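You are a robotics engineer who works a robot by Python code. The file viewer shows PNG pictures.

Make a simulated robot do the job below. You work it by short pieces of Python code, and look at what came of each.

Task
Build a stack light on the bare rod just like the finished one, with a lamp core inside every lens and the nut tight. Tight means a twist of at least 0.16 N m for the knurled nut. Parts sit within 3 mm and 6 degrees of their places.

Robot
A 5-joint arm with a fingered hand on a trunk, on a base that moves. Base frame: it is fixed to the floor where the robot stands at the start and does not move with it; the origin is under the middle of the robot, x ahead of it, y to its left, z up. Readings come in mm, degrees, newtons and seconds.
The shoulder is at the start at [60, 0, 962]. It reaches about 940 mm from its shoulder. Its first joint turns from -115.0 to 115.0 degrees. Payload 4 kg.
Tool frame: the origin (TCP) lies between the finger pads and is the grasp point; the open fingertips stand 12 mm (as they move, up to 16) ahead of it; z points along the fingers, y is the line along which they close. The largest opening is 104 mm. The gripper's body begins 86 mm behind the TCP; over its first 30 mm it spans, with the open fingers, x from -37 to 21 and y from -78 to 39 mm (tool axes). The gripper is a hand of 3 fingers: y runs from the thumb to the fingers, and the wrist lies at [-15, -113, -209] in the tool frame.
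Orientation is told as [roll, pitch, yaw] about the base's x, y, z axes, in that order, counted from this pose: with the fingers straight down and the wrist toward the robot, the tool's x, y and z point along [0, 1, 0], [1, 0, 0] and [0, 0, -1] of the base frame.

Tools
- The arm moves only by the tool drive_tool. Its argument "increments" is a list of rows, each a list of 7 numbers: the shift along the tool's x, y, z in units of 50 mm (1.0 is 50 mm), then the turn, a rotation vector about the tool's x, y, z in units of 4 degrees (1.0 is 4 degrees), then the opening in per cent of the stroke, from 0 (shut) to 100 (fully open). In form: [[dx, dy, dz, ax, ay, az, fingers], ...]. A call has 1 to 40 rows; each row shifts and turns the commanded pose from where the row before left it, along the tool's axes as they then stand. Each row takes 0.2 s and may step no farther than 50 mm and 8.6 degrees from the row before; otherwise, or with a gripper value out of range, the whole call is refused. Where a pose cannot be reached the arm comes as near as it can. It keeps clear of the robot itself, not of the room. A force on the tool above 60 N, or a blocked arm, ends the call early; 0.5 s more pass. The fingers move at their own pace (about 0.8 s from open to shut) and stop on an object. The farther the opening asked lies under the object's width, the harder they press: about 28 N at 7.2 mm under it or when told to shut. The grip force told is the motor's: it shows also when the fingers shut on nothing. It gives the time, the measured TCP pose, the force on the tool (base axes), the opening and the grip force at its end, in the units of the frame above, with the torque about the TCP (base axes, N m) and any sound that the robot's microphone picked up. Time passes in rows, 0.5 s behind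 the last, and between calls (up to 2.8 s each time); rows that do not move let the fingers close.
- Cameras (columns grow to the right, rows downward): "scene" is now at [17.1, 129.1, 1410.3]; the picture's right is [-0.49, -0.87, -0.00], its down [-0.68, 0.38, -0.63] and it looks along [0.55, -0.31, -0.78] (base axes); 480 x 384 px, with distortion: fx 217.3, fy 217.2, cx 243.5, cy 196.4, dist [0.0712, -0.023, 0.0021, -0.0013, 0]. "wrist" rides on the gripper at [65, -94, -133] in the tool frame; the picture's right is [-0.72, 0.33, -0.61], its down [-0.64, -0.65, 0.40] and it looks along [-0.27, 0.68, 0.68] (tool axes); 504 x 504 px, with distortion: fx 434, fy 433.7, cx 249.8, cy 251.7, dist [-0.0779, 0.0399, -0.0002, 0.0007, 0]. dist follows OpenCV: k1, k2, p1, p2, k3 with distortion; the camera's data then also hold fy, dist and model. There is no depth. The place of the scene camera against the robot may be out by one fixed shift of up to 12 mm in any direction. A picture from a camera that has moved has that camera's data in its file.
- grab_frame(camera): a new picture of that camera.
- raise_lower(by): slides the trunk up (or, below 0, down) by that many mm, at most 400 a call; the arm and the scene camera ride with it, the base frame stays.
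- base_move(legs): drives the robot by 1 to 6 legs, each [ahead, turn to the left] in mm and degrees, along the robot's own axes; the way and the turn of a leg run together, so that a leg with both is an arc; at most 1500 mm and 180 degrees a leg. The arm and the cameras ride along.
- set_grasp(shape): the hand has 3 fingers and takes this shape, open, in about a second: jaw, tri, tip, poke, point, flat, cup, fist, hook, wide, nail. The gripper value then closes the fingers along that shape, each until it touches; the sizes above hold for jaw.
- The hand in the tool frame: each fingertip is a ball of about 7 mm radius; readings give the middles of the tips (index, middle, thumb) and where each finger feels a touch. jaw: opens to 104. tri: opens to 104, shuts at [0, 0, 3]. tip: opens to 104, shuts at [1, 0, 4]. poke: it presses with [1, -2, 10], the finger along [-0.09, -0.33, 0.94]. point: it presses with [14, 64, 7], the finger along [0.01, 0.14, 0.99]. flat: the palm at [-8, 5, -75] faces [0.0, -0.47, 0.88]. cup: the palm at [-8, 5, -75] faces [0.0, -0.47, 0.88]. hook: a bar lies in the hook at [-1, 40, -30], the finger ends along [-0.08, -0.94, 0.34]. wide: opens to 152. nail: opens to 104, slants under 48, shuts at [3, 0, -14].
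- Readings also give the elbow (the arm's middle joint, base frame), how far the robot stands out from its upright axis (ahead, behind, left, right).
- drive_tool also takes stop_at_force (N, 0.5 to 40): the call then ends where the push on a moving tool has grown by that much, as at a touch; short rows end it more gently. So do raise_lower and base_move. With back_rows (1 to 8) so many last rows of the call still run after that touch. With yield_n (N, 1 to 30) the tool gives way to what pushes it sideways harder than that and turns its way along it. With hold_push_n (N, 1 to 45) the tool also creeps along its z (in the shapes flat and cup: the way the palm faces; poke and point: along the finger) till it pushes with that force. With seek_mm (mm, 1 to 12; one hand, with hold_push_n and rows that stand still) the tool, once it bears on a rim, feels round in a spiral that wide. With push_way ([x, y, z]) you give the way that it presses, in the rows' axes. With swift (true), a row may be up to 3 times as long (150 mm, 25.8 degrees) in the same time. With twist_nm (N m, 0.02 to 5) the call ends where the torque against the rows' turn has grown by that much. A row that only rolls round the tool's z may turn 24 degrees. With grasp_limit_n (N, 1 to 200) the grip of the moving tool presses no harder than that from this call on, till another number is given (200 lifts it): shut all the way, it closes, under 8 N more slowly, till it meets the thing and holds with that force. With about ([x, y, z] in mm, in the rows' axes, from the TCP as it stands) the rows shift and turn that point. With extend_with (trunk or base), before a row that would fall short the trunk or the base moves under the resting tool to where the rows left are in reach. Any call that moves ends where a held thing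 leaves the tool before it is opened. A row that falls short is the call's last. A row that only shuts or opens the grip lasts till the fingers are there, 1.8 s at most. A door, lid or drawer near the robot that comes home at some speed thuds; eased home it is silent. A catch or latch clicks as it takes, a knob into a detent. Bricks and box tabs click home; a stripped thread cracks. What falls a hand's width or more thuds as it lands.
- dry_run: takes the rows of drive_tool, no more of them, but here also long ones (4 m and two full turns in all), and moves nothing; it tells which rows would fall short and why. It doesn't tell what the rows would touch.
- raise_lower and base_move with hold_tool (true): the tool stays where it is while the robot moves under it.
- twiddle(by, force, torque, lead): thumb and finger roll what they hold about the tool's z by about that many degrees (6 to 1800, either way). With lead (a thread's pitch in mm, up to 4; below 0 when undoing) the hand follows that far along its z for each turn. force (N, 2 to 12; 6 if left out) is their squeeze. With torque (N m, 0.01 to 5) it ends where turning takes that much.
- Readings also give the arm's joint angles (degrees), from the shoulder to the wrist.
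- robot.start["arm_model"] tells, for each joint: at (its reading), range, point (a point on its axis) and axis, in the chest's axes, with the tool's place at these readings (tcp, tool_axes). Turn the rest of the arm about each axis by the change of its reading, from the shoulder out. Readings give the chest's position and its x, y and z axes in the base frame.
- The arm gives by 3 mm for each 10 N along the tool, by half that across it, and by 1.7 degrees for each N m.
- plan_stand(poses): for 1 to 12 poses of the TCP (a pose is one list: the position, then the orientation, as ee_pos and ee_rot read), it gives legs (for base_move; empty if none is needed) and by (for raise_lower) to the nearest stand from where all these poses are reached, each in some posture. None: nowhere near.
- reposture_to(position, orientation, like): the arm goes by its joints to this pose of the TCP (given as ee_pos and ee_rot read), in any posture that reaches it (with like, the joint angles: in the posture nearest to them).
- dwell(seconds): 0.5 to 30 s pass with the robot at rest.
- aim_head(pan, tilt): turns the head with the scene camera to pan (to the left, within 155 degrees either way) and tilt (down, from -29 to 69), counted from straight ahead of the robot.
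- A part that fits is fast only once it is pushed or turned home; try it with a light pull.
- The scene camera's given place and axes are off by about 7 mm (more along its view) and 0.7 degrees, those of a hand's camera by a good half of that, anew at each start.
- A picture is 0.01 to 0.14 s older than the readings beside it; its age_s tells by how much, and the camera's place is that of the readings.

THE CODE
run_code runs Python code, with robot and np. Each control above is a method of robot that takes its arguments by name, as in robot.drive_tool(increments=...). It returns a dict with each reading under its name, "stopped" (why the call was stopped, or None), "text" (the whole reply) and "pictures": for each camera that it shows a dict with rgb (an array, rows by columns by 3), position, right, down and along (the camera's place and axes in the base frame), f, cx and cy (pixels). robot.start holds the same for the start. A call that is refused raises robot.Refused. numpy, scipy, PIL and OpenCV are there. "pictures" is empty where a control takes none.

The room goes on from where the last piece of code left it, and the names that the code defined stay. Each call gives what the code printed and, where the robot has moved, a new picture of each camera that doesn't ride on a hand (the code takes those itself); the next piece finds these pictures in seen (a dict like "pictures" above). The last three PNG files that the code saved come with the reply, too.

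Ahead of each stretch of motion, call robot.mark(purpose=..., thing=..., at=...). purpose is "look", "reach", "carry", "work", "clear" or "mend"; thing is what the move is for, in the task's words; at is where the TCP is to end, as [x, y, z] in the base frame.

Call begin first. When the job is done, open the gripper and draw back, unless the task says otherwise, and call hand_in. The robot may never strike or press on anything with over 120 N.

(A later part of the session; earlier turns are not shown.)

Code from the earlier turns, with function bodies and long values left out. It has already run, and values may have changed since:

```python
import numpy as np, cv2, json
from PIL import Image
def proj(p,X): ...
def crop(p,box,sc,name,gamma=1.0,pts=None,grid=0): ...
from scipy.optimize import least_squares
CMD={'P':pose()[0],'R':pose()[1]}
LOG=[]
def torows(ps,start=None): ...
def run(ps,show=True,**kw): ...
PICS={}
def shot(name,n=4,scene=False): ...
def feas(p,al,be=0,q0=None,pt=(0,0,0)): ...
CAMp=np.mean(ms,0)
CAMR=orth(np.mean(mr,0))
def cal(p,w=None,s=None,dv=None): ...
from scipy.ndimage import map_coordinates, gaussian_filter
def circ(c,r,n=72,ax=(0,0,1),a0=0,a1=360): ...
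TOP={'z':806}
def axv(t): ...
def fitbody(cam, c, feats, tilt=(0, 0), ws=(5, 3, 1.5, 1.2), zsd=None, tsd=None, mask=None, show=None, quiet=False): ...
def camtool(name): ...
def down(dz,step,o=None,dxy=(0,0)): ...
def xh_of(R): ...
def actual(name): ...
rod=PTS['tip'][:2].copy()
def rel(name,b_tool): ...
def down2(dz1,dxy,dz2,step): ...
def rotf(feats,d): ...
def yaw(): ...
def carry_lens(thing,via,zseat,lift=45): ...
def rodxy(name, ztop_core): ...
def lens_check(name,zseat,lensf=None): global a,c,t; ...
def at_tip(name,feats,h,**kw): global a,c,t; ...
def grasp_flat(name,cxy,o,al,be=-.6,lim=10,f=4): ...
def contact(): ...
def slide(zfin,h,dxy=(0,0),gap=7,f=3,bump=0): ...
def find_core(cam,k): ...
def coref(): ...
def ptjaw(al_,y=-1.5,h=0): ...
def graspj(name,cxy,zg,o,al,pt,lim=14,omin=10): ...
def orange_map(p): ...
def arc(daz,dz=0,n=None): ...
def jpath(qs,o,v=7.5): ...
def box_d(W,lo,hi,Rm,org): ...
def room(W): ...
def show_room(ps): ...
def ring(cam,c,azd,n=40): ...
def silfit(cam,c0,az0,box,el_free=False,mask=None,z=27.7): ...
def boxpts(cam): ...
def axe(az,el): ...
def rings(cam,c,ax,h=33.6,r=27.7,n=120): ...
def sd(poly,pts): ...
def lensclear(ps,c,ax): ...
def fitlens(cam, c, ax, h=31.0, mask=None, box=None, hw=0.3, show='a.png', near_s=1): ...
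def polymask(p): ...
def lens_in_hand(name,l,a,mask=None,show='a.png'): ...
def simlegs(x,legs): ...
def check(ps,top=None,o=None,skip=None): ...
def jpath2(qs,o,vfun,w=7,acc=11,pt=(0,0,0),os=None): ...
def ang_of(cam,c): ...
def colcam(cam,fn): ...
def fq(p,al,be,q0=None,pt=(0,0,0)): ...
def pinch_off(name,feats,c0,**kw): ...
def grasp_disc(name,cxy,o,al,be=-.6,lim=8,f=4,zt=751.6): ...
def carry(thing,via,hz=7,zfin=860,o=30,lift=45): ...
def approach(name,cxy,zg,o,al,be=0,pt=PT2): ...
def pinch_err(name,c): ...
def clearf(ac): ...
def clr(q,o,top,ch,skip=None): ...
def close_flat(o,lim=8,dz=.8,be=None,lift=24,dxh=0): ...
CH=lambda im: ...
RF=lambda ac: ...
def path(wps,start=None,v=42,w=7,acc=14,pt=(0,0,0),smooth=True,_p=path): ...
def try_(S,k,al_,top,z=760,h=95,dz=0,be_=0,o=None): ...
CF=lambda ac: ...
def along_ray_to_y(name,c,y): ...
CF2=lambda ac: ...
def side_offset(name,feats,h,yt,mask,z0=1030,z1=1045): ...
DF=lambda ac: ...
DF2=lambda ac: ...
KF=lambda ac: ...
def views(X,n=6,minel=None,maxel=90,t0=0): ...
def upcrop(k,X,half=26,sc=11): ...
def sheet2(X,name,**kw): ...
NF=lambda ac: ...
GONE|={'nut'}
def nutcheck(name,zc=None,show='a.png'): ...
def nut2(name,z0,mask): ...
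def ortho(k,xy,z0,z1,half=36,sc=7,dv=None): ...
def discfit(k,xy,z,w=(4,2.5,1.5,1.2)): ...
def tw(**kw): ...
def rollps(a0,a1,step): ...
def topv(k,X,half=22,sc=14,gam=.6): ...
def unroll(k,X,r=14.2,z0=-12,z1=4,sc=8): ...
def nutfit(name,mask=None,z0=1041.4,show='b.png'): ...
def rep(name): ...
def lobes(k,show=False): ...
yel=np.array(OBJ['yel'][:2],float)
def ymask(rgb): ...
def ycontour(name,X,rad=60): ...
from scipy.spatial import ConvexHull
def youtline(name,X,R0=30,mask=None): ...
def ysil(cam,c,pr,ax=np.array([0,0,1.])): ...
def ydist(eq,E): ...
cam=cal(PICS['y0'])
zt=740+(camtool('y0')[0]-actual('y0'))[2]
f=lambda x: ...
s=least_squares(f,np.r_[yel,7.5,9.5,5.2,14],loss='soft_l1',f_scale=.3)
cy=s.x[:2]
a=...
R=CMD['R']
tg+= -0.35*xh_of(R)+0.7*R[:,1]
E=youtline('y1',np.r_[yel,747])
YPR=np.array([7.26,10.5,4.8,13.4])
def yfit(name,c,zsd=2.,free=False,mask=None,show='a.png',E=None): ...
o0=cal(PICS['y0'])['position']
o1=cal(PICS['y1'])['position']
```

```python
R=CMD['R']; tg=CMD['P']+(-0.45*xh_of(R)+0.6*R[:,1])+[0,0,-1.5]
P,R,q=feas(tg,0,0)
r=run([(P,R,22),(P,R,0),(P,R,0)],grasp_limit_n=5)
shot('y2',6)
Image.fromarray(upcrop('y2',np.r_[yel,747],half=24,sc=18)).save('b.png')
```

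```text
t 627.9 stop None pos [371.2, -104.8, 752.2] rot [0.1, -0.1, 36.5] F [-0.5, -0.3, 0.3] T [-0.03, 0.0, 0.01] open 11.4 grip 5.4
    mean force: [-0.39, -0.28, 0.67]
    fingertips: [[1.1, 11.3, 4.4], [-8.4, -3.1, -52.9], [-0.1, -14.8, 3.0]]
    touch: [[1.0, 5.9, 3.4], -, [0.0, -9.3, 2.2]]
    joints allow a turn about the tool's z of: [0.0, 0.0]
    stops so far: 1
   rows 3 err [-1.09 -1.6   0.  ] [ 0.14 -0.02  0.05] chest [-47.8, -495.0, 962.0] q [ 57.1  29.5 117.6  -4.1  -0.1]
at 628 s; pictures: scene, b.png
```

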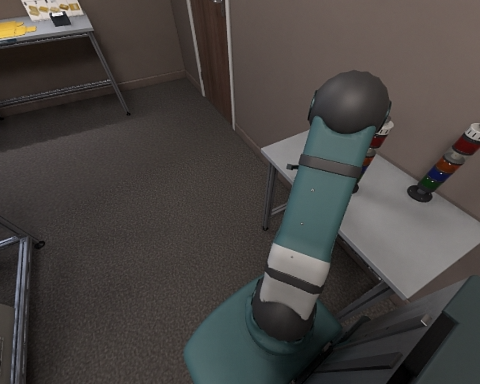

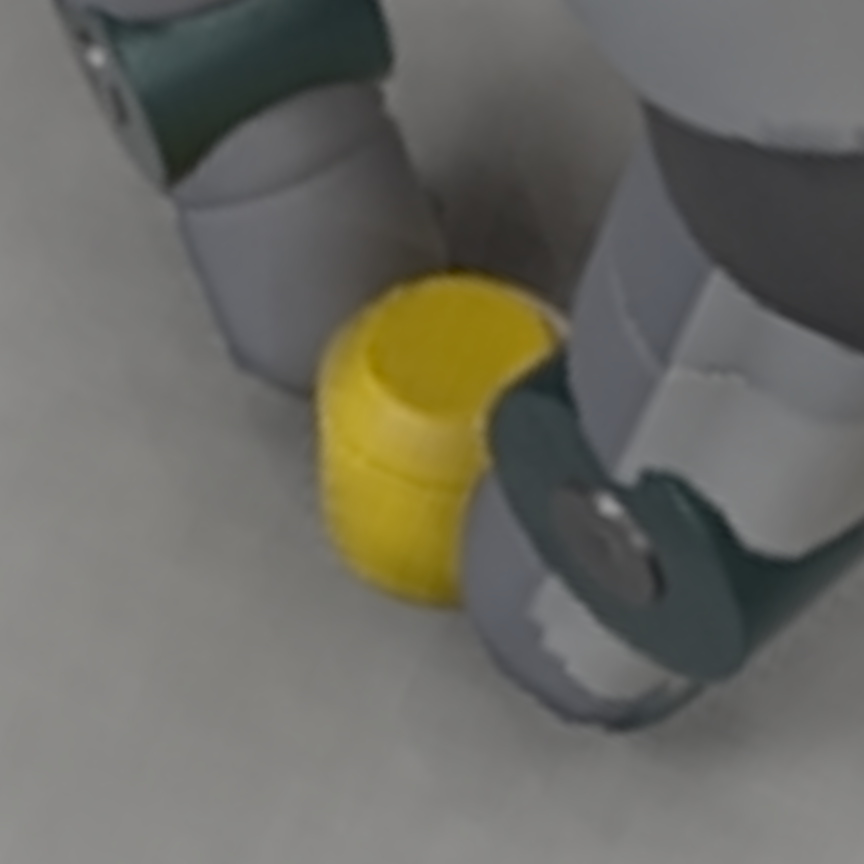

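```python
def youtline2(name,X):
    E=youtline(name,X); cam=cal(PICS[name]); P,R=camtool(name)
    u0=proj(cam,np.array([X]))[0]; th=proj(cam,np.array([P+R@np.array([0,-14.8,0.])]))[0]; d=(th-u0)/np.linalg.norm(th-u0)
    v=(E-u0)/np.linalg.norm(E-u0,axis=1)[:,None]; return E[v@d<0.35]
P,R=camtool('y2'); cb=P+R@np.array([0,-.6,12.3])
x2=yfit('y2',cb,zsd=.3,E=youtline2('y2',cb+[0,0,7]))
ptb=R.T@(x2[:3]-P); ptb=np.array([ptb[0],ptb[1],ptb[2]]); print(ptb)
s0=CMD['P']+CMD['R']@ptb; RT=np.array([493.4,-205.8,1052.]); tg=RT+[0,0,8]
ps=path([(s0[0]+.5,s0[1]-.5,s0[2]+30,0,0,0),(s0[0]+8,s0[1]-6,900,0,0,0),(s0[0]+35,s0[1]-28,1030,0,0,0),(tg[0]-40,tg[1]+33,1078,0,0,0),(tg[0]-7,tg[1]+6,1071,0,0,0),(*tg,0,0,0)],pt=ptb,acc=11)
for P,R,o in ps: print((P+R@ptb).round(0))
check(ps,o=14); print(robot.dry_run(increments=torows(ps))['text'])
```

```text
base [ 370.69 -104.5   740.93    0.     -0.  ] in tool [ 0.52 -1.34 12.26] res 0.17
[ 0.52 -1.34 12.26]
[ 371. -104.  750.]
[ 371. -104.  770.]
[ 372. -105.  800.]
[ 374. -106.  838.]
[ 377. -108.  878.]
[ 381. -111.  917.]
[ 386. -115.  957.]
[ 394. -122.  995.]
[ 407. -132. 1031.]
[ 426. -149. 1061.]
[ 452. -171. 1078.]
[ 475. -190. 1075.]
[ 489. -202. 1068.]
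[ 493. -206. 1060.]
clear rod [91, 90, 89, 87, 83, 79, 81, 76, 75, 64, 49, 28, 19, 11] model 196.0 wall 228.0 {'yel': -3}
every row is in reach
fingertips at the last pose, as now bent (base frame): [[504.0, -201.0, 1068.0], [495.0, -216.0, 1125.0], [481.0, -212.0, 1069.0]]
at 628 s; pictures: scene, a.png
```

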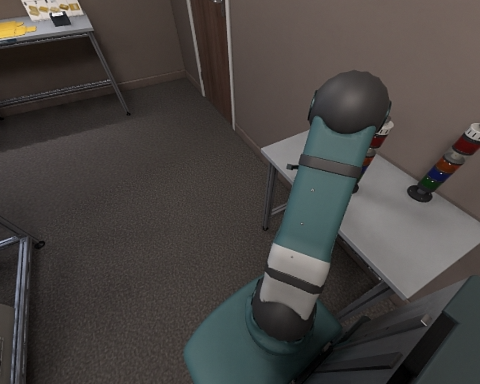

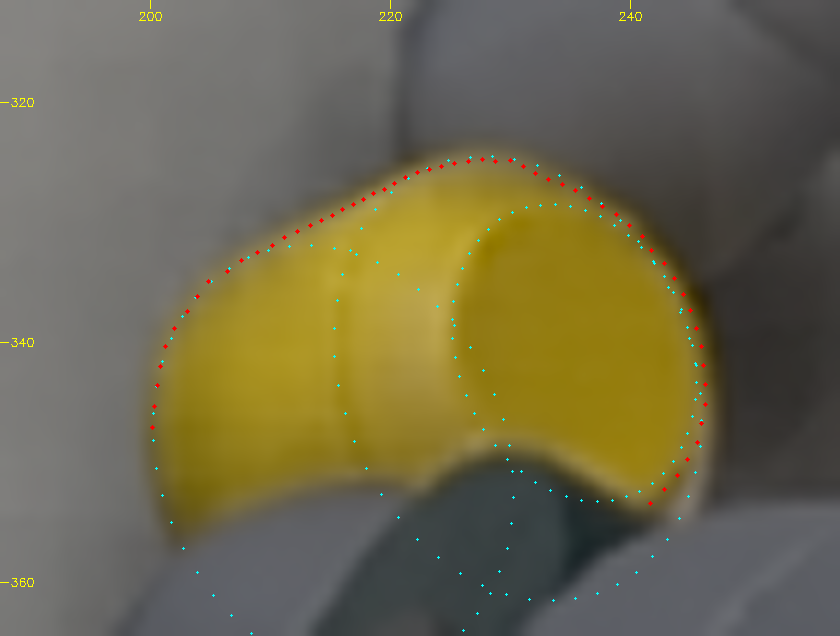

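```python
robot.mark(purpose='carry',thing='yellow cap',at=[493.4,-205.0,1053.8])
r=run(ps); GONE.add('yel')
shot('y3',6)
P,R=camtool('y3'); cb=P+R@ptb
x3=yfit('y3',cb,zsd=.3,E=youtline2('y3',cb+[0,0,7]))
Image.fromarray(upcrop('y3',cb-[0,0,8],half=34,sc=13)).save('b.png')
```

```text
t 631.2 stop None pos [494.1, -208.2, 1071.6] rot [0.0, 0.0, 21.3] F [0.2, 1.2, -0.1] T [-0.04, -0.04, 0.01] open 10.9 grip 5.0
    fingertips: [[1.1, 11.3, 4.4], [-8.9, -3.0, -56.7], [1.1, -14.3, 2.8]]
    touch: [[0.3, 7.4, 4.0], -, [1.0, -7.6, 2.9]]
    joints allow a turn about the tool's z of: [0.0, 0.0]
    stops so far: 1
   rows 14 err [-0.74 -2.4  -0.66] [-0.   -0.   -0.01] chest [-47.9, -495.0, 962.0] q [72.2 14.5 81.5 47.  -0.1]
base [ 491.54 -205.25 1060.86   -0.     -0.  ] in tool [ 0.67 -1.19 12.19] res 0.21
at 631 s; pictures: scene, a.png, b.png
```

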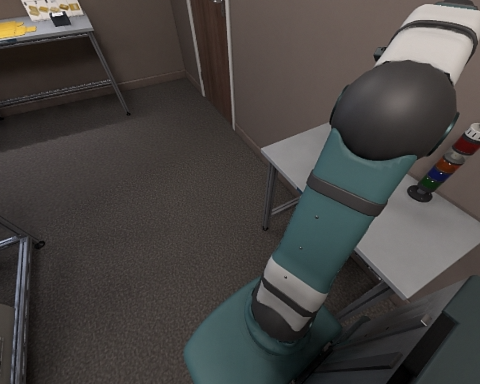

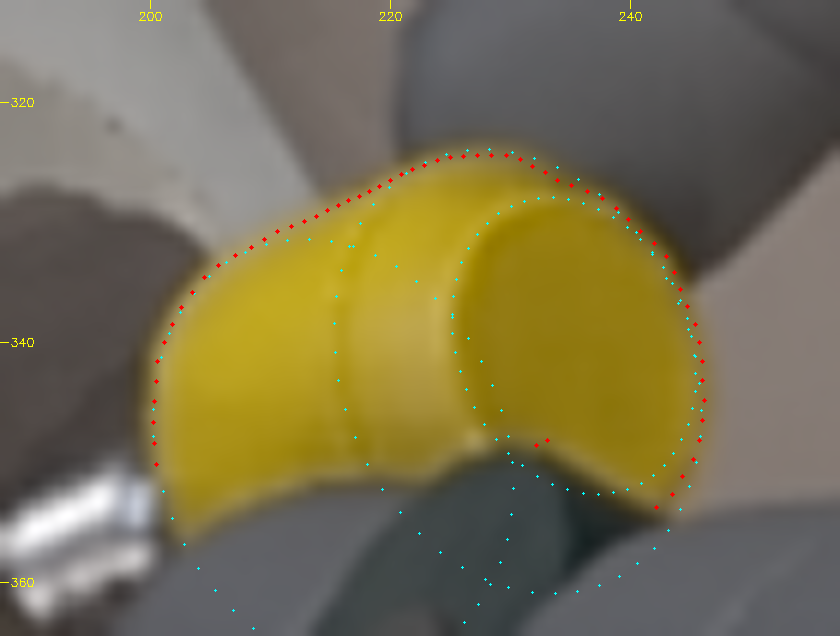

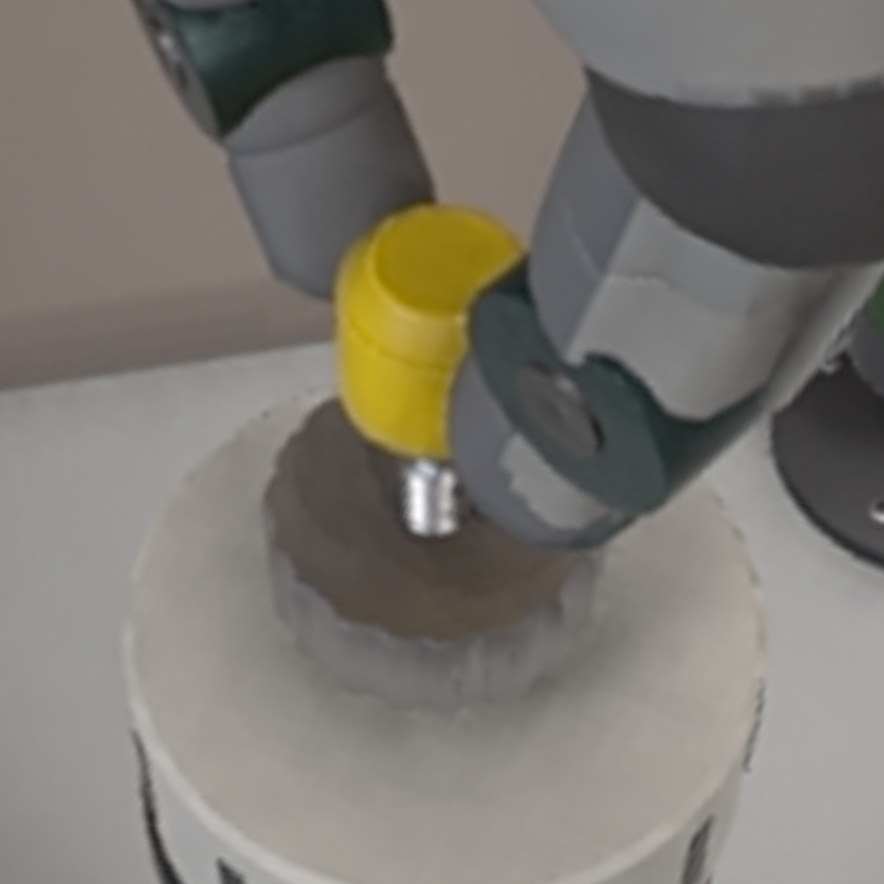

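```python
def fingmask(name,grow=3):
    cam=cal(PICS[name]); P,R=camtool(name); m=np.zeros((504,504),np.uint8)
    for X,rr in (([0.5,-14.5,3],11),([0,-17,-8],13),([0,-22,-22],14),([0,-26,-36],16),([0.5,11.3,4.4],9),([0.5,15,-5],9),([.6,-1.2,8],8.5),([.6,-1.2,2],8.5)):
        X=P+R@np.array(X,float); u=proj(cam,X[None])[0]; cv2.circle(m,(int(u[0]),int(u[1])),int(rr*434/np.linalg.norm(X-cam['position']))+grow,1,-1)
    return m>0
def rodfit(name,z0=1022.8):
    cam=cal(PICS[name]); P,R=camtool(name); M=fingmask(name); ac=ang_of(cam,np.r_[rod,1040])
    ck,tk=fitbody(cam,np.r_[492.5,-206.5,z0],[('c',0,27.9,ac-115,ac+115,0)],ws=(6,3,1.5,1.2),tsd=.1,zsd=2,mask=M,show='a.png')
    c,t=fitbody(cam,ck+[.2,.8,18.65],[('c',0,13.25,ac-150,ac+40,0)],ws=(4,3,2),tsd=.1,zsd=.2,mask=M,show='b.png')
    return ck,c
ck,cn=rodfit('y3')
P,R=camtool('y3'); ptb=R.T@(x3[:3]-P)
print('cap bottom',x3[:3],'nut',cn,'white',ck,'diff nut - cap',(cn-x3[:3]).round(2), 'in tool',(R.T@(cn-x3[:3])).round(2))
```

```text
fit c [ 493.   -206.02 1024.49] tilt [0.01 0.  ] sd [0.08 0.03 0.18 0.1  0.09] n [82] res 0.058
fit c [ 492.93 -205.03 1043.31] tilt [-0.05 -0.05] sd [0.13 0.05 0.2  0.1  0.1 ] n [56] res 0.189
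cap bottom [ 491.54 -205.25 1060.86] nut [ 492.93 -205.03 1043.31] white [ 493.   -206.02 1024.49] diff nut - cap [  1.39   0.22 -17.55] in tool [-0.28  1.34 17.55]
at 631 s; pictures: a.png, b.png
```

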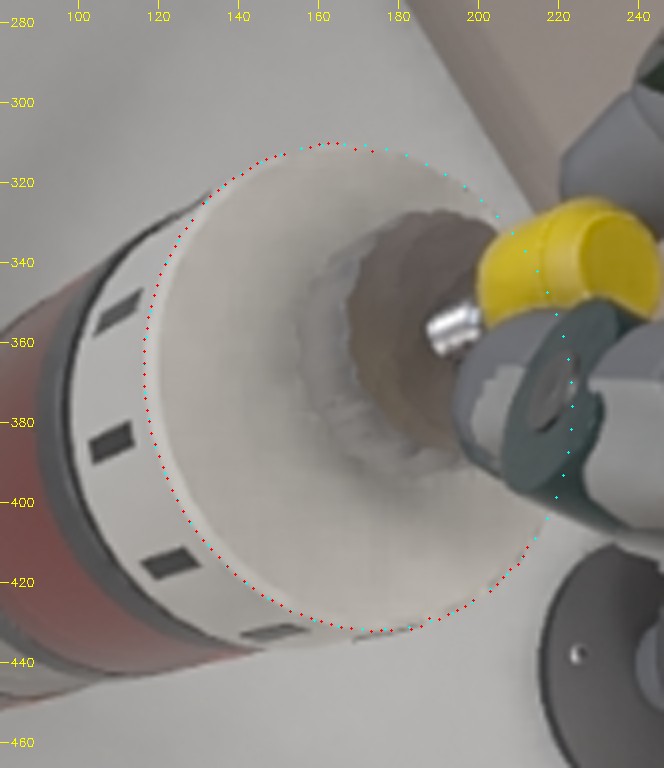

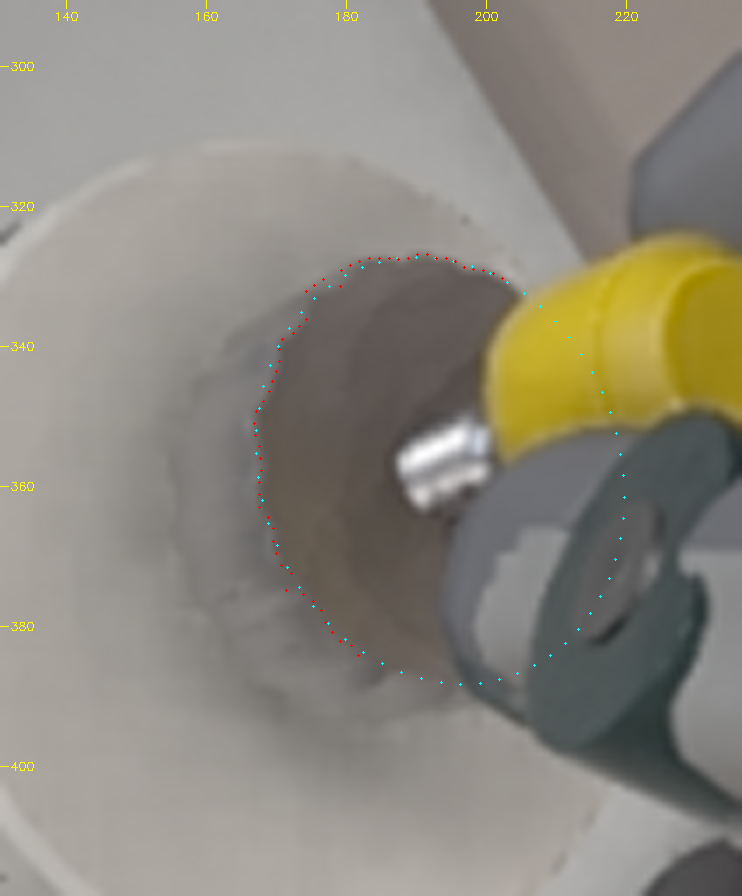

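```python
r=run(down(5.3,2.7,dxy=(1.4,0.2)))
shot('y4',6); P,R=camtool('y4'); cb=P+R@ptb
x4=yfit('y4',cb,zsd=.3,E=youtline2('y4',cb+[0,0,7]))
ck,cn=rodfit('y4')
print('diff nut - cap',(cn-x4[:3]).round(2),'white - cap',(ck-x4[:3]).round(2))
Image.fromarray(upcrop('y4',cb-[0,0,5],half=28,sc=15)).save('c.png')
```

```text
t 632.0 stop None pos [495.4, -205.6, 1067.2] rot [-0.1, 0.0, 21.3] F [0.5, 0.5, 0.4] T [0.03, 0.01, -0.01] open 9.6 grip 4.8
    fingertips: [[1.1, 11.3, 4.4], [-8.9, -3.0, -56.7], [1.1, -14.3, 2.8]]
    touch: [[1.0, 5.9, 3.9], -, [1.1, -8.8, 2.9]]
    joints allow a turn about the tool's z of: [0.0, 0.0]
    stops so far: 1
   rows 2 err [-0.84  0.    0.24] [-0.09 -0.04  0.03] chest [-47.8, -495.0, 962.0] q [72.3 14.8 82.  46.2 -0.1]
base [ 492.16 -206.17 1054.06    0.      0.  ] in tool [ 1.05 -1.16 12.12] res 0.18
fit c [ 491.78 -206.71 1022.65] tilt [0.03 0.01] sd [0.07 0.03 0.15 0.1  0.09] n [81] res 0.038
fit c [ 491.77 -205.79 1041.44] tilt [-0.03 -0.05] sd [0.13 0.04 0.19 0.1  0.1 ] n [56] res 0.228
diff nut - cap [ -0.39   0.39 -12.62] white - cap [ -0.39  -0.54 -31.41]
at 632 s; pictures: scene, a.png, b.png, c.png
```

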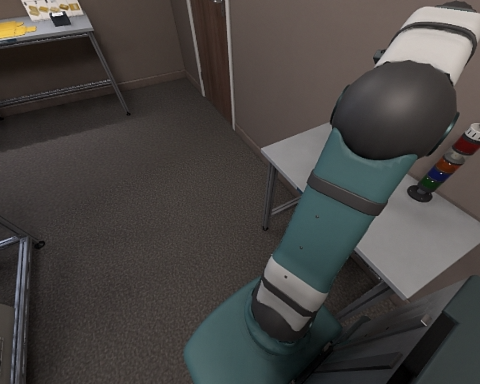

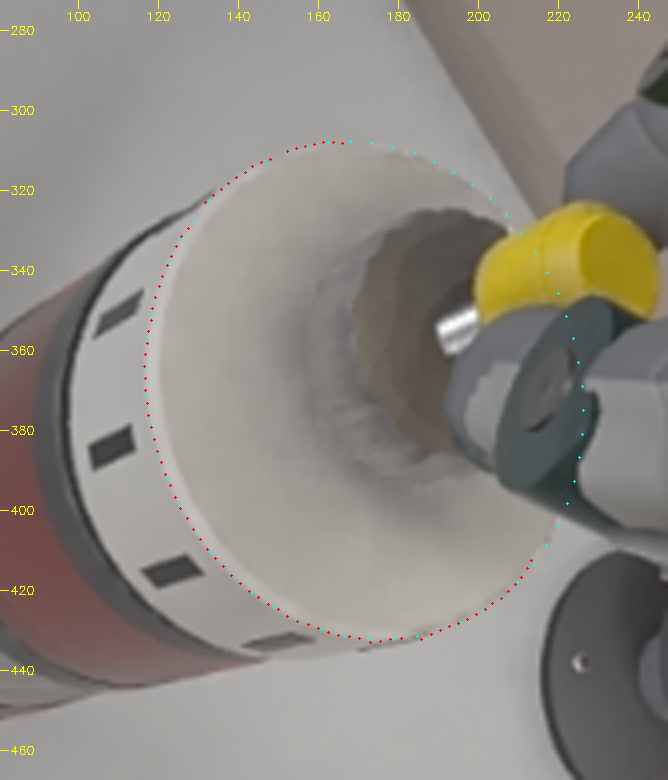

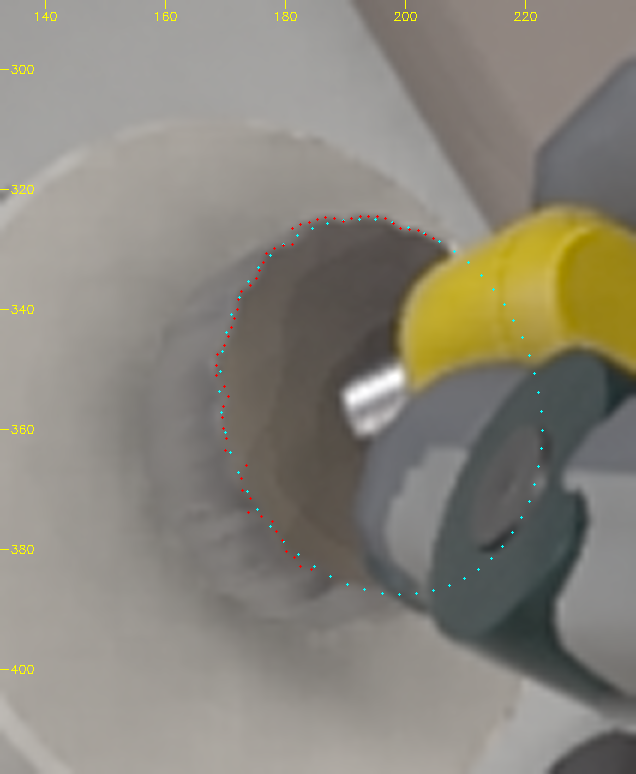

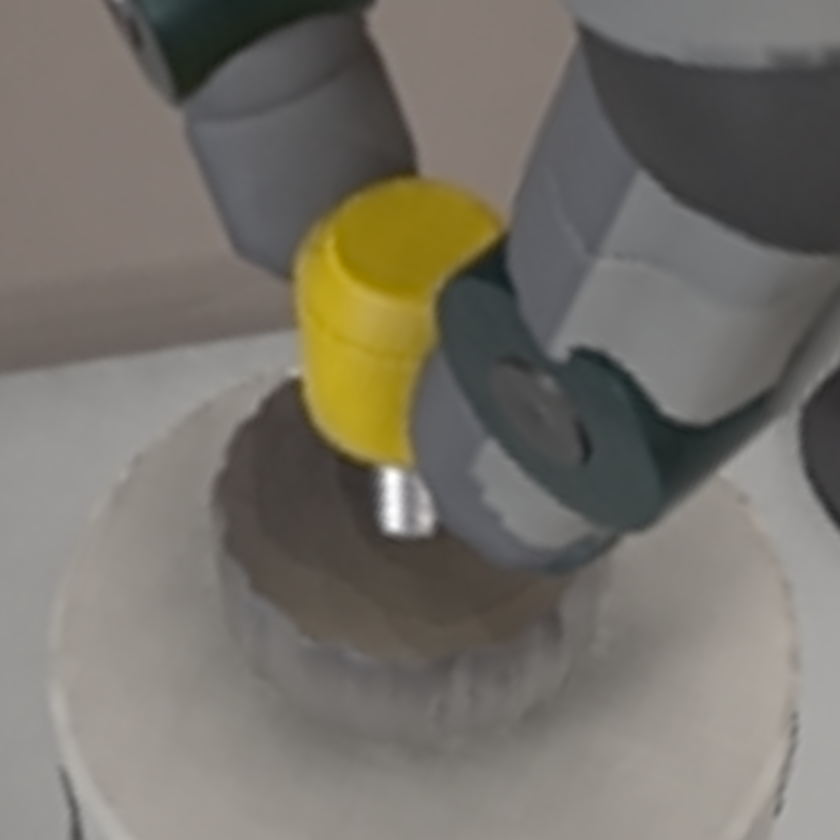

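```python
r=run(down2(2.0,(-0.4,0.55),11.5,2.3),stop_at_force=5)
shot('y5',6); P,R=camtool('y5'); cb=P+R@ptb
x5=yfit('y5',cb,zsd=.5,E=youtline2('y5',cb+[0,0,7]))
ck,cn=rodfit('y5')
print('diff nut - cap',(cn-x5[:3]).round(2),'white - cap',(ck-x5[:3]).round(2))
Image.fromarray(upcrop('y5',cb-[0,0,0],half=28,sc=15)).save('c.png')
```

```text
t 633.6 stop None pos [494.9, -207.2, 1054.8] rot [0.0, -0.1, 21.3] F [-0.4, 1.4, 2.6] T [-0.01, 0.0, -0.01] open 9.5 grip 5.0
    fingertips: [[1.1, 11.3, 4.4], [-8.9, -3.0, -56.7], [-0.3, -13.9, 3.1]]
    touch: [[0.9, 6.6, 3.5], -, [0.5, -9.1, 3.1]]
    joints allow a turn about the tool's z of: [0.0, 0.0]
    stops so far: 1
   rows 7 err [-0.94 -2.15  1.34] [ 0.04 -0.09 -0.04] chest [-48.1, -495.0, 962.1] q [72.2 14.8 83.8 44.2  0. ]
base [ 493.5  -205.37 1043.43    0.      0.  ] in tool [ 0.75 -1.52 11.53] res 0.18
fit c [ 494.53 -207.34 1021.46] tilt [0.06 0.2 ] sd [0.1  0.04 0.19 0.1  0.1 ] n [72] res 0.091
fit c [ 495.43 -206.03 1040.13] tilt [-0.   -0.01] sd [0.16 0.05 0.2  0.1  0.1 ] n [34] res 0.162
diff nut - cap [ 1.92 -0.66 -3.3 ] white - cap [  1.03  -1.97 -21.97]
at 634 s; pictures: scene, a.png, b.png, c.png
```

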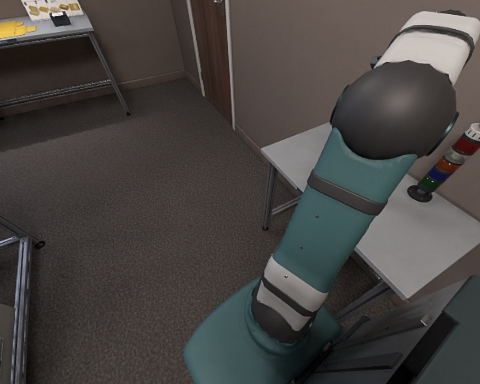

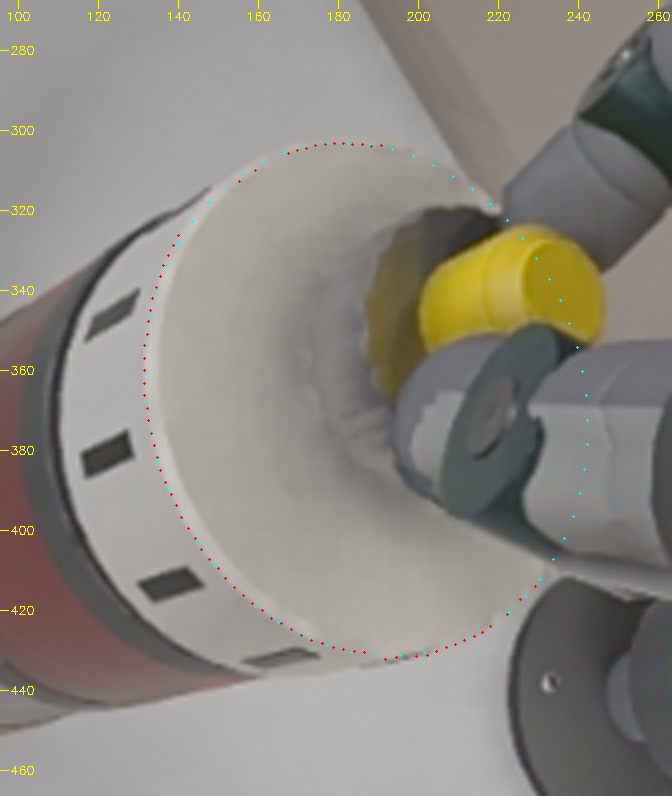

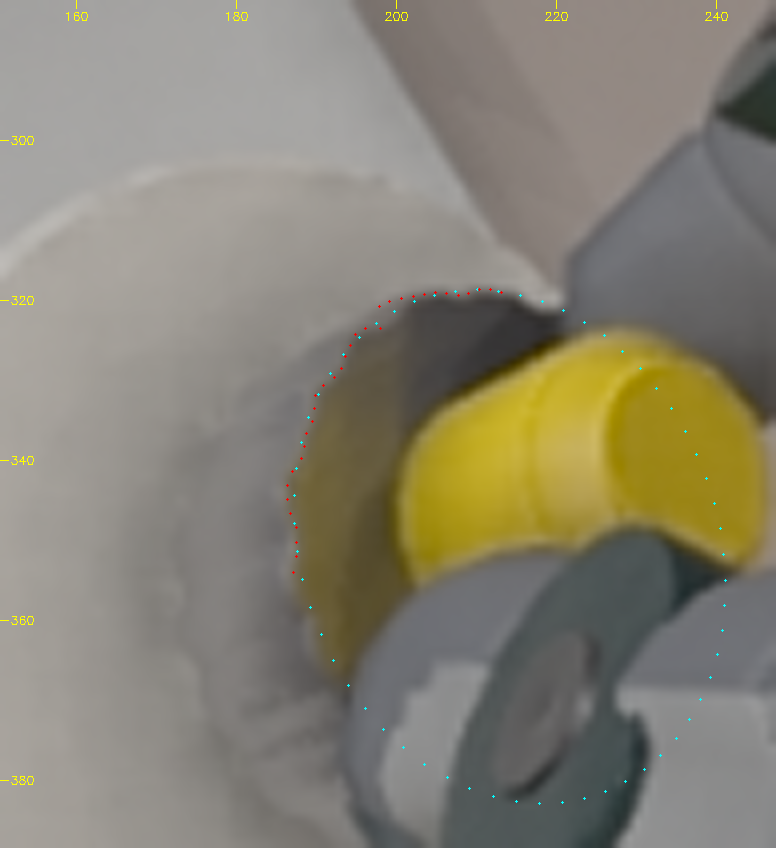

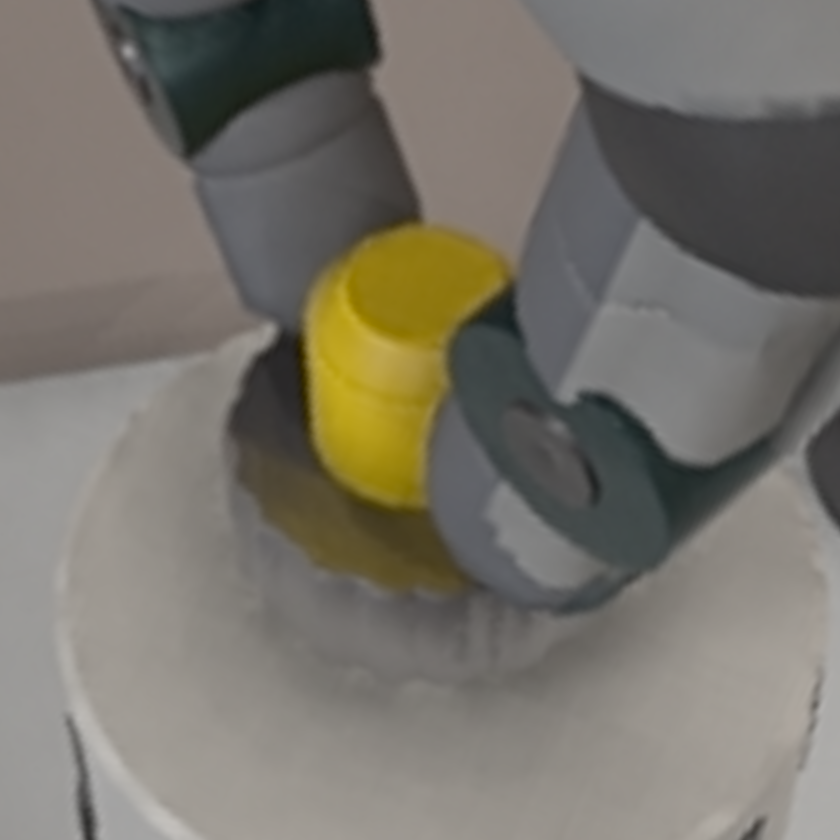

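```python
robot.mark(purpose='reach',thing='yellow cap',at=[488.,-208.,1071.])
R=CMD['R']; s0=CMD['P'].copy(); yh=R[:,1]
ps=[(s0,R,20)]+[(*feas(s0+[0,0,dz]+yh*dy,0,0)[:2],o) for dz,dy,o in((5,0,20),(13,-1,20),(18,-4.5,14),(19,-7.4,4))]
r=run(ps)
shot('y6',6); P,R=camtool('y6')
Image.fromarray(upcrop('y6',np.r_[493,-205.8,1048],half=28,sc=15)).save('c.png')
Image.fromarray(PICS['y6']['rgb'].astype(np.uint8)).resize((1008,1008),Image.LANCZOS).save('a.png')
```

```text
t 635.7 stop None pos [488.3, -208.3, 1071.8] rot [0.0, -0.1, 21.3] F [-1.1, 0.4, -1.0] T [0.06, 0.02, -0.02] open 7.7 grip 0.1
    fingertips: [[1.2, 9.7, 3.5], [-9.2, -5.0, -46.2], [0.0, -11.4, 3.1]]
    joints allow a turn about the tool's z of: [0.0, 0.0]
    heard: snap
    stops so far: 1
   rows 5 err [-0.65 -0.56 -0.66] [ 0.04 -0.09 -0.03] chest [-47.8, -494.9, 962.0] q [72.1 13.5 83.  46.5  0. ]
at 636 s; pictures: scene, c.png, a.png
```

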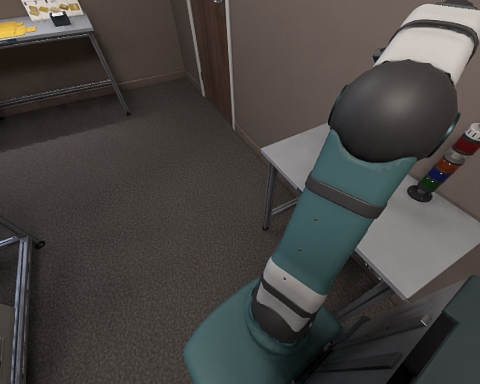

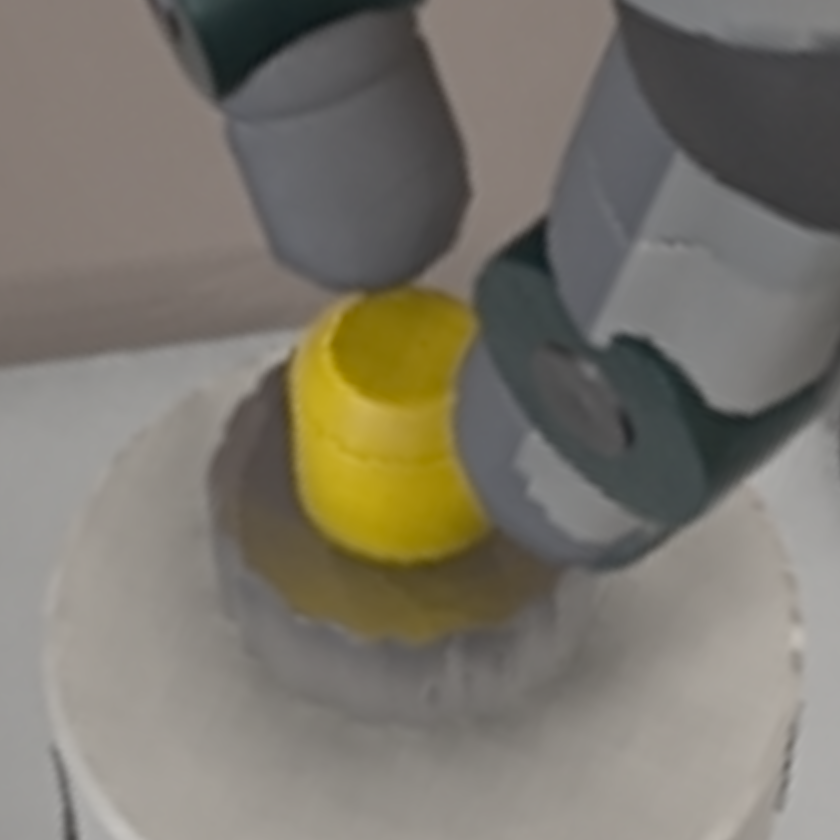

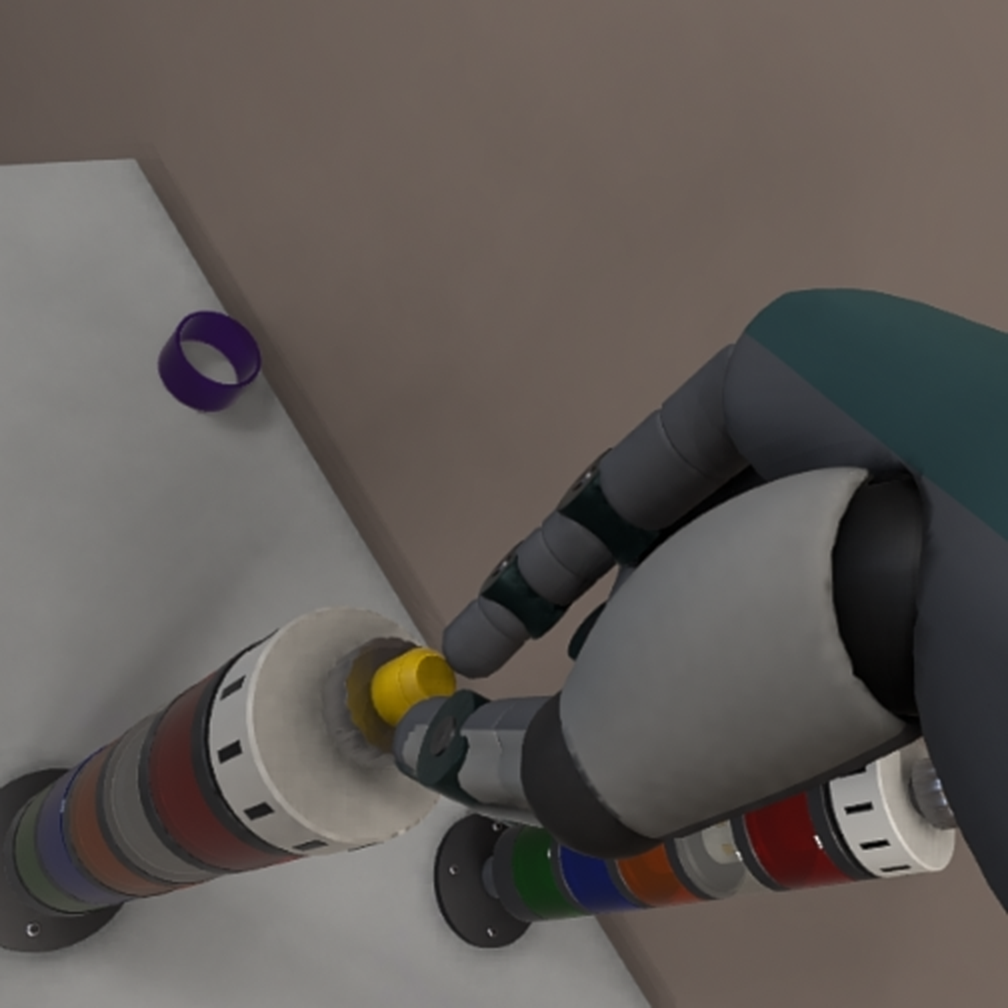

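```python
def fingmask2(name,X0,grow=3):
    cam=cal(PICS[name]); P,R=camtool(name); m=np.zeros((504,504),np.uint8); ft=np.array(PICS[name]['r']['fingertips']); L=[]
    for d,rr in(([0,0,0],11),([0,-3,-11],13),([0,-8,-25],14),([0,-12,-39],16)): L.append((P+R@(ft[2]+d),rr))
    for d,rr in(([0,0,0],9),([0,4,-9],9)): L.append((P+R@(ft[0]+d),rr))
    L+=[(X0+[0,0,4],8),(X0+[0,0,10],8)]
    for X,rr in L:
        u=proj(cam,X[None])[0]; cv2.circle(m,(int(u[0]),int(u[1])),int(rr*434/np.linalg.norm(X-cam['position']))+grow,1,-1)
    return m>0
name='y6'; cam=cal(PICS[name]); X0=np.r_[493,-205.8,1042]; M=fingmask2(name,X0); ac=ang_of(cam,X0)
ck,tk=fitbody(cam,np.r_[492.5,-206.5,1022.8],[('c',0,27.9,ac-115,ac+115,0)],ws=(6,3,1.5,1.2),tsd=.1,zsd=2,mask=M)
cn,t=fitbody(cam,ck+[0,.9,18.75],[('c',0,13.25,ac-150,ac+40,0)],ws=(3,2),tsd=.1,zsd=.1,mask=M,show='b.png')
E=youtline(name,X0+[0,0,7]); P,R=camtool(name); u0=proj(cam,(X0+[0,0,7])[None])[0]; th=proj(cam,np.array([P+R@np.array([0,-11.4,3.])]))[0]; d=(th-u0)/np.linalg.norm(th-u0); v=(E-u0)/np.linalg.norm(E-u0,axis=1)[:,None]; E=E[v@d<0.5]
x6=yfit(name,X0,zsd=1,E=E,free=False); x6f=yfit(name,X0,zsd=1,E=E,free=True)
o_=cam['position']; d=x6[:3]-o_; k=((cn-o_)[:2]@d[:2])/(d[:2]@d[:2]); print('yellow bottom over nut top, on the axis',(o_+k*d-cn).round(2))
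print('index over the cap',(P+R@np.array([1.2,9.7,3.5])-cn).round(1))
print([ (i,l['t'],l.get('heard')) for i,l in enumerate(LOG) if l.get('heard')])
```

```text
fit c [ 493.06 -206.04 1022.91] tilt [0.06 0.11] sd [0.11 0.05 0.24 0.1  0.09] n [75] res 0.067
fit c [ 493.28 -204.95 1041.69] tilt [-0.04 -0.05] sd [0.07 0.04 0.1  0.1  0.1 ] n [58] res 0.171
base [ 492.92 -204.72 1042.68   -0.      0.  ] in tool [ 0.7   5.32 28.92] res 0.1
base [ 492.93 -204.73 1042.74   -0.73    0.39] in tool [ 0.67  5.32 28.86] res 0.09
yellow bottom over nut top, on the axis [0.03 0.16 0.42]
index over the cap [ 3.5  2.3 26.4]
[(72, 182.5, 'thud'), (208, 635.7, 'snap')]
at 636 s; pictures: b.png, a.png
```

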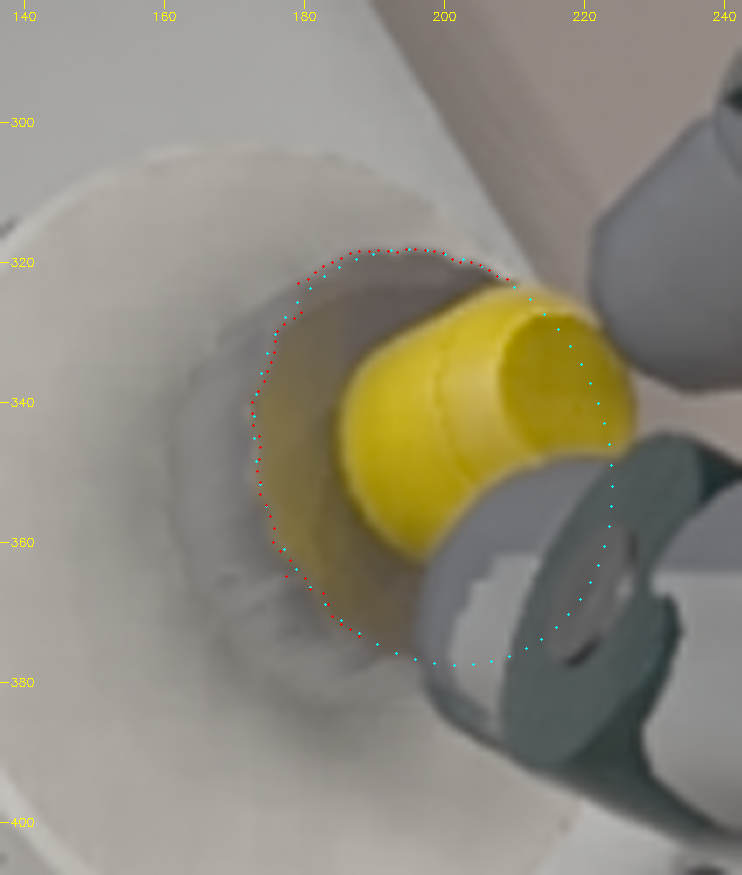

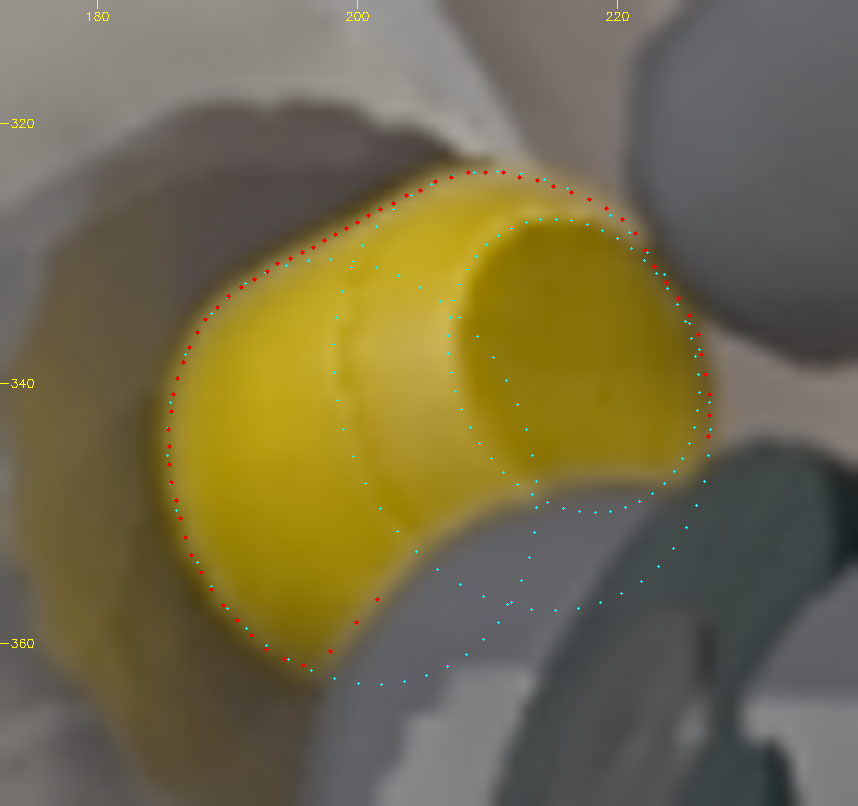

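```python
def camat(P,R):
    d=dict(PICS['y6']); M=CAMR@R.T; d['position']=P+R@CAMp; d['right'],d['down'],d['along']=M; return cal(d)
poly=np.array([[225,300],[270,235],[365,165],[400,140],[504,160],[504,504],[455,504],[330,470],[250,455],[170,440],[160,400],[200,370]])
HM=np.zeros((504,504),np.uint8); cv2.fillPoly(HM,[poly],1)
for p,be in(((300,-285,1090),0),((290,-285,1100),10),((270,-290,1090),15),((300,-300,1080),20),((280,-260,1100),0),((260,-290,1060),10),((300,-330,1100),10)):
    try: P,R,q=feas(p,0,be)
    except Exception as e: print(p,e); continue
    cam=camat(P,R); U=proj(cam,np.array([[*rod,z] for z in(745,800,900,1000,1056)])); V=proj(cam,np.array([[686,-373,z] for z in(745,900,1056)]))
    print(p,be,q.round(),U.round().astype(int).tolist(),V.round().astype(int).tolist())
```

```text
(300, -285, 1090) IK miss (300, -285, 1090) 0 0 15.405625657673463 [ 72.51 -18.   112.97  49.72  -0.31]
(290, -285, 1100) IK miss (290, -285, 1100) 0 10 52.63003435053498 [ 71.76 -18.   113.33  43.26  -0.7 ]
(270, -290, 1090) IK miss (270, -290, 1090) 0 15 83.80254194813597 [ 71.14 -18.   116.2   38.37  -0.94]
(300, -300, 1080) IK miss (300, -300, 1080) 0 20 75.59991381148424 [ 74.35 -18.   121.74  25.87  -0.59]
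(280, -260, 1100) IK miss (280, -260, 1100) 0 0 21.037496217918925 [ 67.79 -18.   111.06  52.29  -0.43]
(260, -290, 1060) IK miss (260, -290, 1060) 0 10 75.5911487204212 [ 70.53 -18.   120.19  38.55  -1.  ]
(300, -330, 1100) IK miss (300, -330, 1100) 0 10 57.710318593239066 [ 78.84 -18.   113.08  44.1   -0.79]
at 636 s; pictures: none, as the robot has not moved
```

```python
for p,be in(((370,-300,1090),0),((370,-340,1090),0),((350,-330,1100),-5),((400,-340,1090),10),((360,-380,1090),0),((340,-250,1100),0),((340,-300,1120),0),((420,-340,1080),15)):
    try: P,R,q=feas(p,0,be)
    except Exception as e: print(p,'no'); continue
    cam=camat(P,R); U=proj(cam,np.array([[*rod,z] for z in(745,800,900,1000,1056)])); V=proj(cam,np.array([[686,-373,z] for z in(745,900,1056)]))
    print(p,be,q.round(),U.round().astype(int).tolist(),V.round().astype(int).tolist())
```

```text
(370, -300, 1090) 0 [ 78. -11. 107.  46.   0.] [[63, 289], [79, 271], [118, 229], [174, 168], [219, 121]] [[241, 313], [317, 274], [430, 216]]
(370, -340, 1090) 0 [ 83. -13. 109.  47.   0.] [[25, 259], [39, 238], [71, 188], [119, 116], [158, 59]] [[213, 275], [285, 229], [391, 159]]
(350, -330, 1100) -5 [ 81. -12. 106.  55.   0.] [[69, 239], [83, 220], [115, 176], [163, 113], [201, 63]] [[243, 261], [315, 220], [422, 158]]
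(400, -340, 1090) 10 [ 83. -13. 113.  33.   0.] [[-47, 322], [-31, 297], [6, 239], [59, 158], [100, 97]] [[166, 328], [239, 275], [342, 198]]
(360, -380, 1090) 0 [ 88. -16. 112.  47.   0.] [[-12, 226], [-1, 202], [25, 144], [63, 59], [94, -7]] [[185, 237], [251, 182], [350, 101]]
(340, -250, 1100) 0 [ 70. -13. 107.  48.   0.] [[119, 324], [139, 310], [185, 278], [249, 232], [297, 198]] [[278, 359], [358, 331], [473, 288]]
(340, -300, 1120) 0 [ 77. -16. 107.  52.   0.] [[77, 287], [94, 270], [131, 232], [183, 179], [222, 139]] [[242, 312], [312, 276], [414, 223]]
(420, -340, 1080) 15 [ 84. -12. 116.  24.   0.] [[-92, 357], [-73, 328], [-31, 262], [29, 170], [75, 101]] [[144, 356], [221, 296], [327, 213]]
at 636 s; pictures: none, as the robot has not moved
```

```python
s0=CMD['P'].copy(); tg=(362,-305,1102)
ps=path([(s0[0]-4,s0[1]-3,s0[2]+20,0,0,20),(s0[0]-45,s0[1]-34,1102,0,0,60),(*tg,0,0,100)],acc=12)
TOP['z']=1058; check(ps); print(robot.dry_run(increments=torows(ps))['text'])
robot.mark(purpose='clear',thing='yellow cap',at=[*map(float,tg)])
r=run(ps)
shot('end',8,scene=True)
Image.fromarray((np.clip(PICS['end']['rgb']/200,0,1)**.8*255).astype(np.uint8)).resize((1008,1008),Image.LANCZOS).save('a.png')
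Image.fromarray(PICS['Send']['rgb'].astype(np.uint8)).resize((1200,960),Image.LANCZOS).save('b.png')
```

```text
clear rod [14, 28, 32, 39, 58, 75, 85] model 202.0 wall 236.0 {}
every row is in reach
fingertips at the last pose, as now bent (base frame): [[371.0, -302.0, 1098.0], [360.0, -315.0, 1149.0], [350.0, -309.0, 1099.0]]
t 637.6 stop None pos [359.5, -303.8, 1102.9] rot [0.0, -0.2, 15.3] F [-0.1, 0.4, 0.8] T [0.02, 0.04, -0.01] open 99.1 grip 0.1
    fingertips: [[-0.2, 57.5, 2.6], [-9.2, -5.0, -46.2], [-0.1, -58.9, 2.3]]
    joints allow a turn about the tool's z of: [0.0, 0.0]
    stops so far: 1
   rows 7 err [-2.5  1.2  0.9] [ 0.05 -0.19 -0.15] chest [-47.8, -494.9, 962.0] q [ 77.9 -12.8 107.3  48.3   0.1]
at 638 s; pictures: scene, a.png, b.png
```

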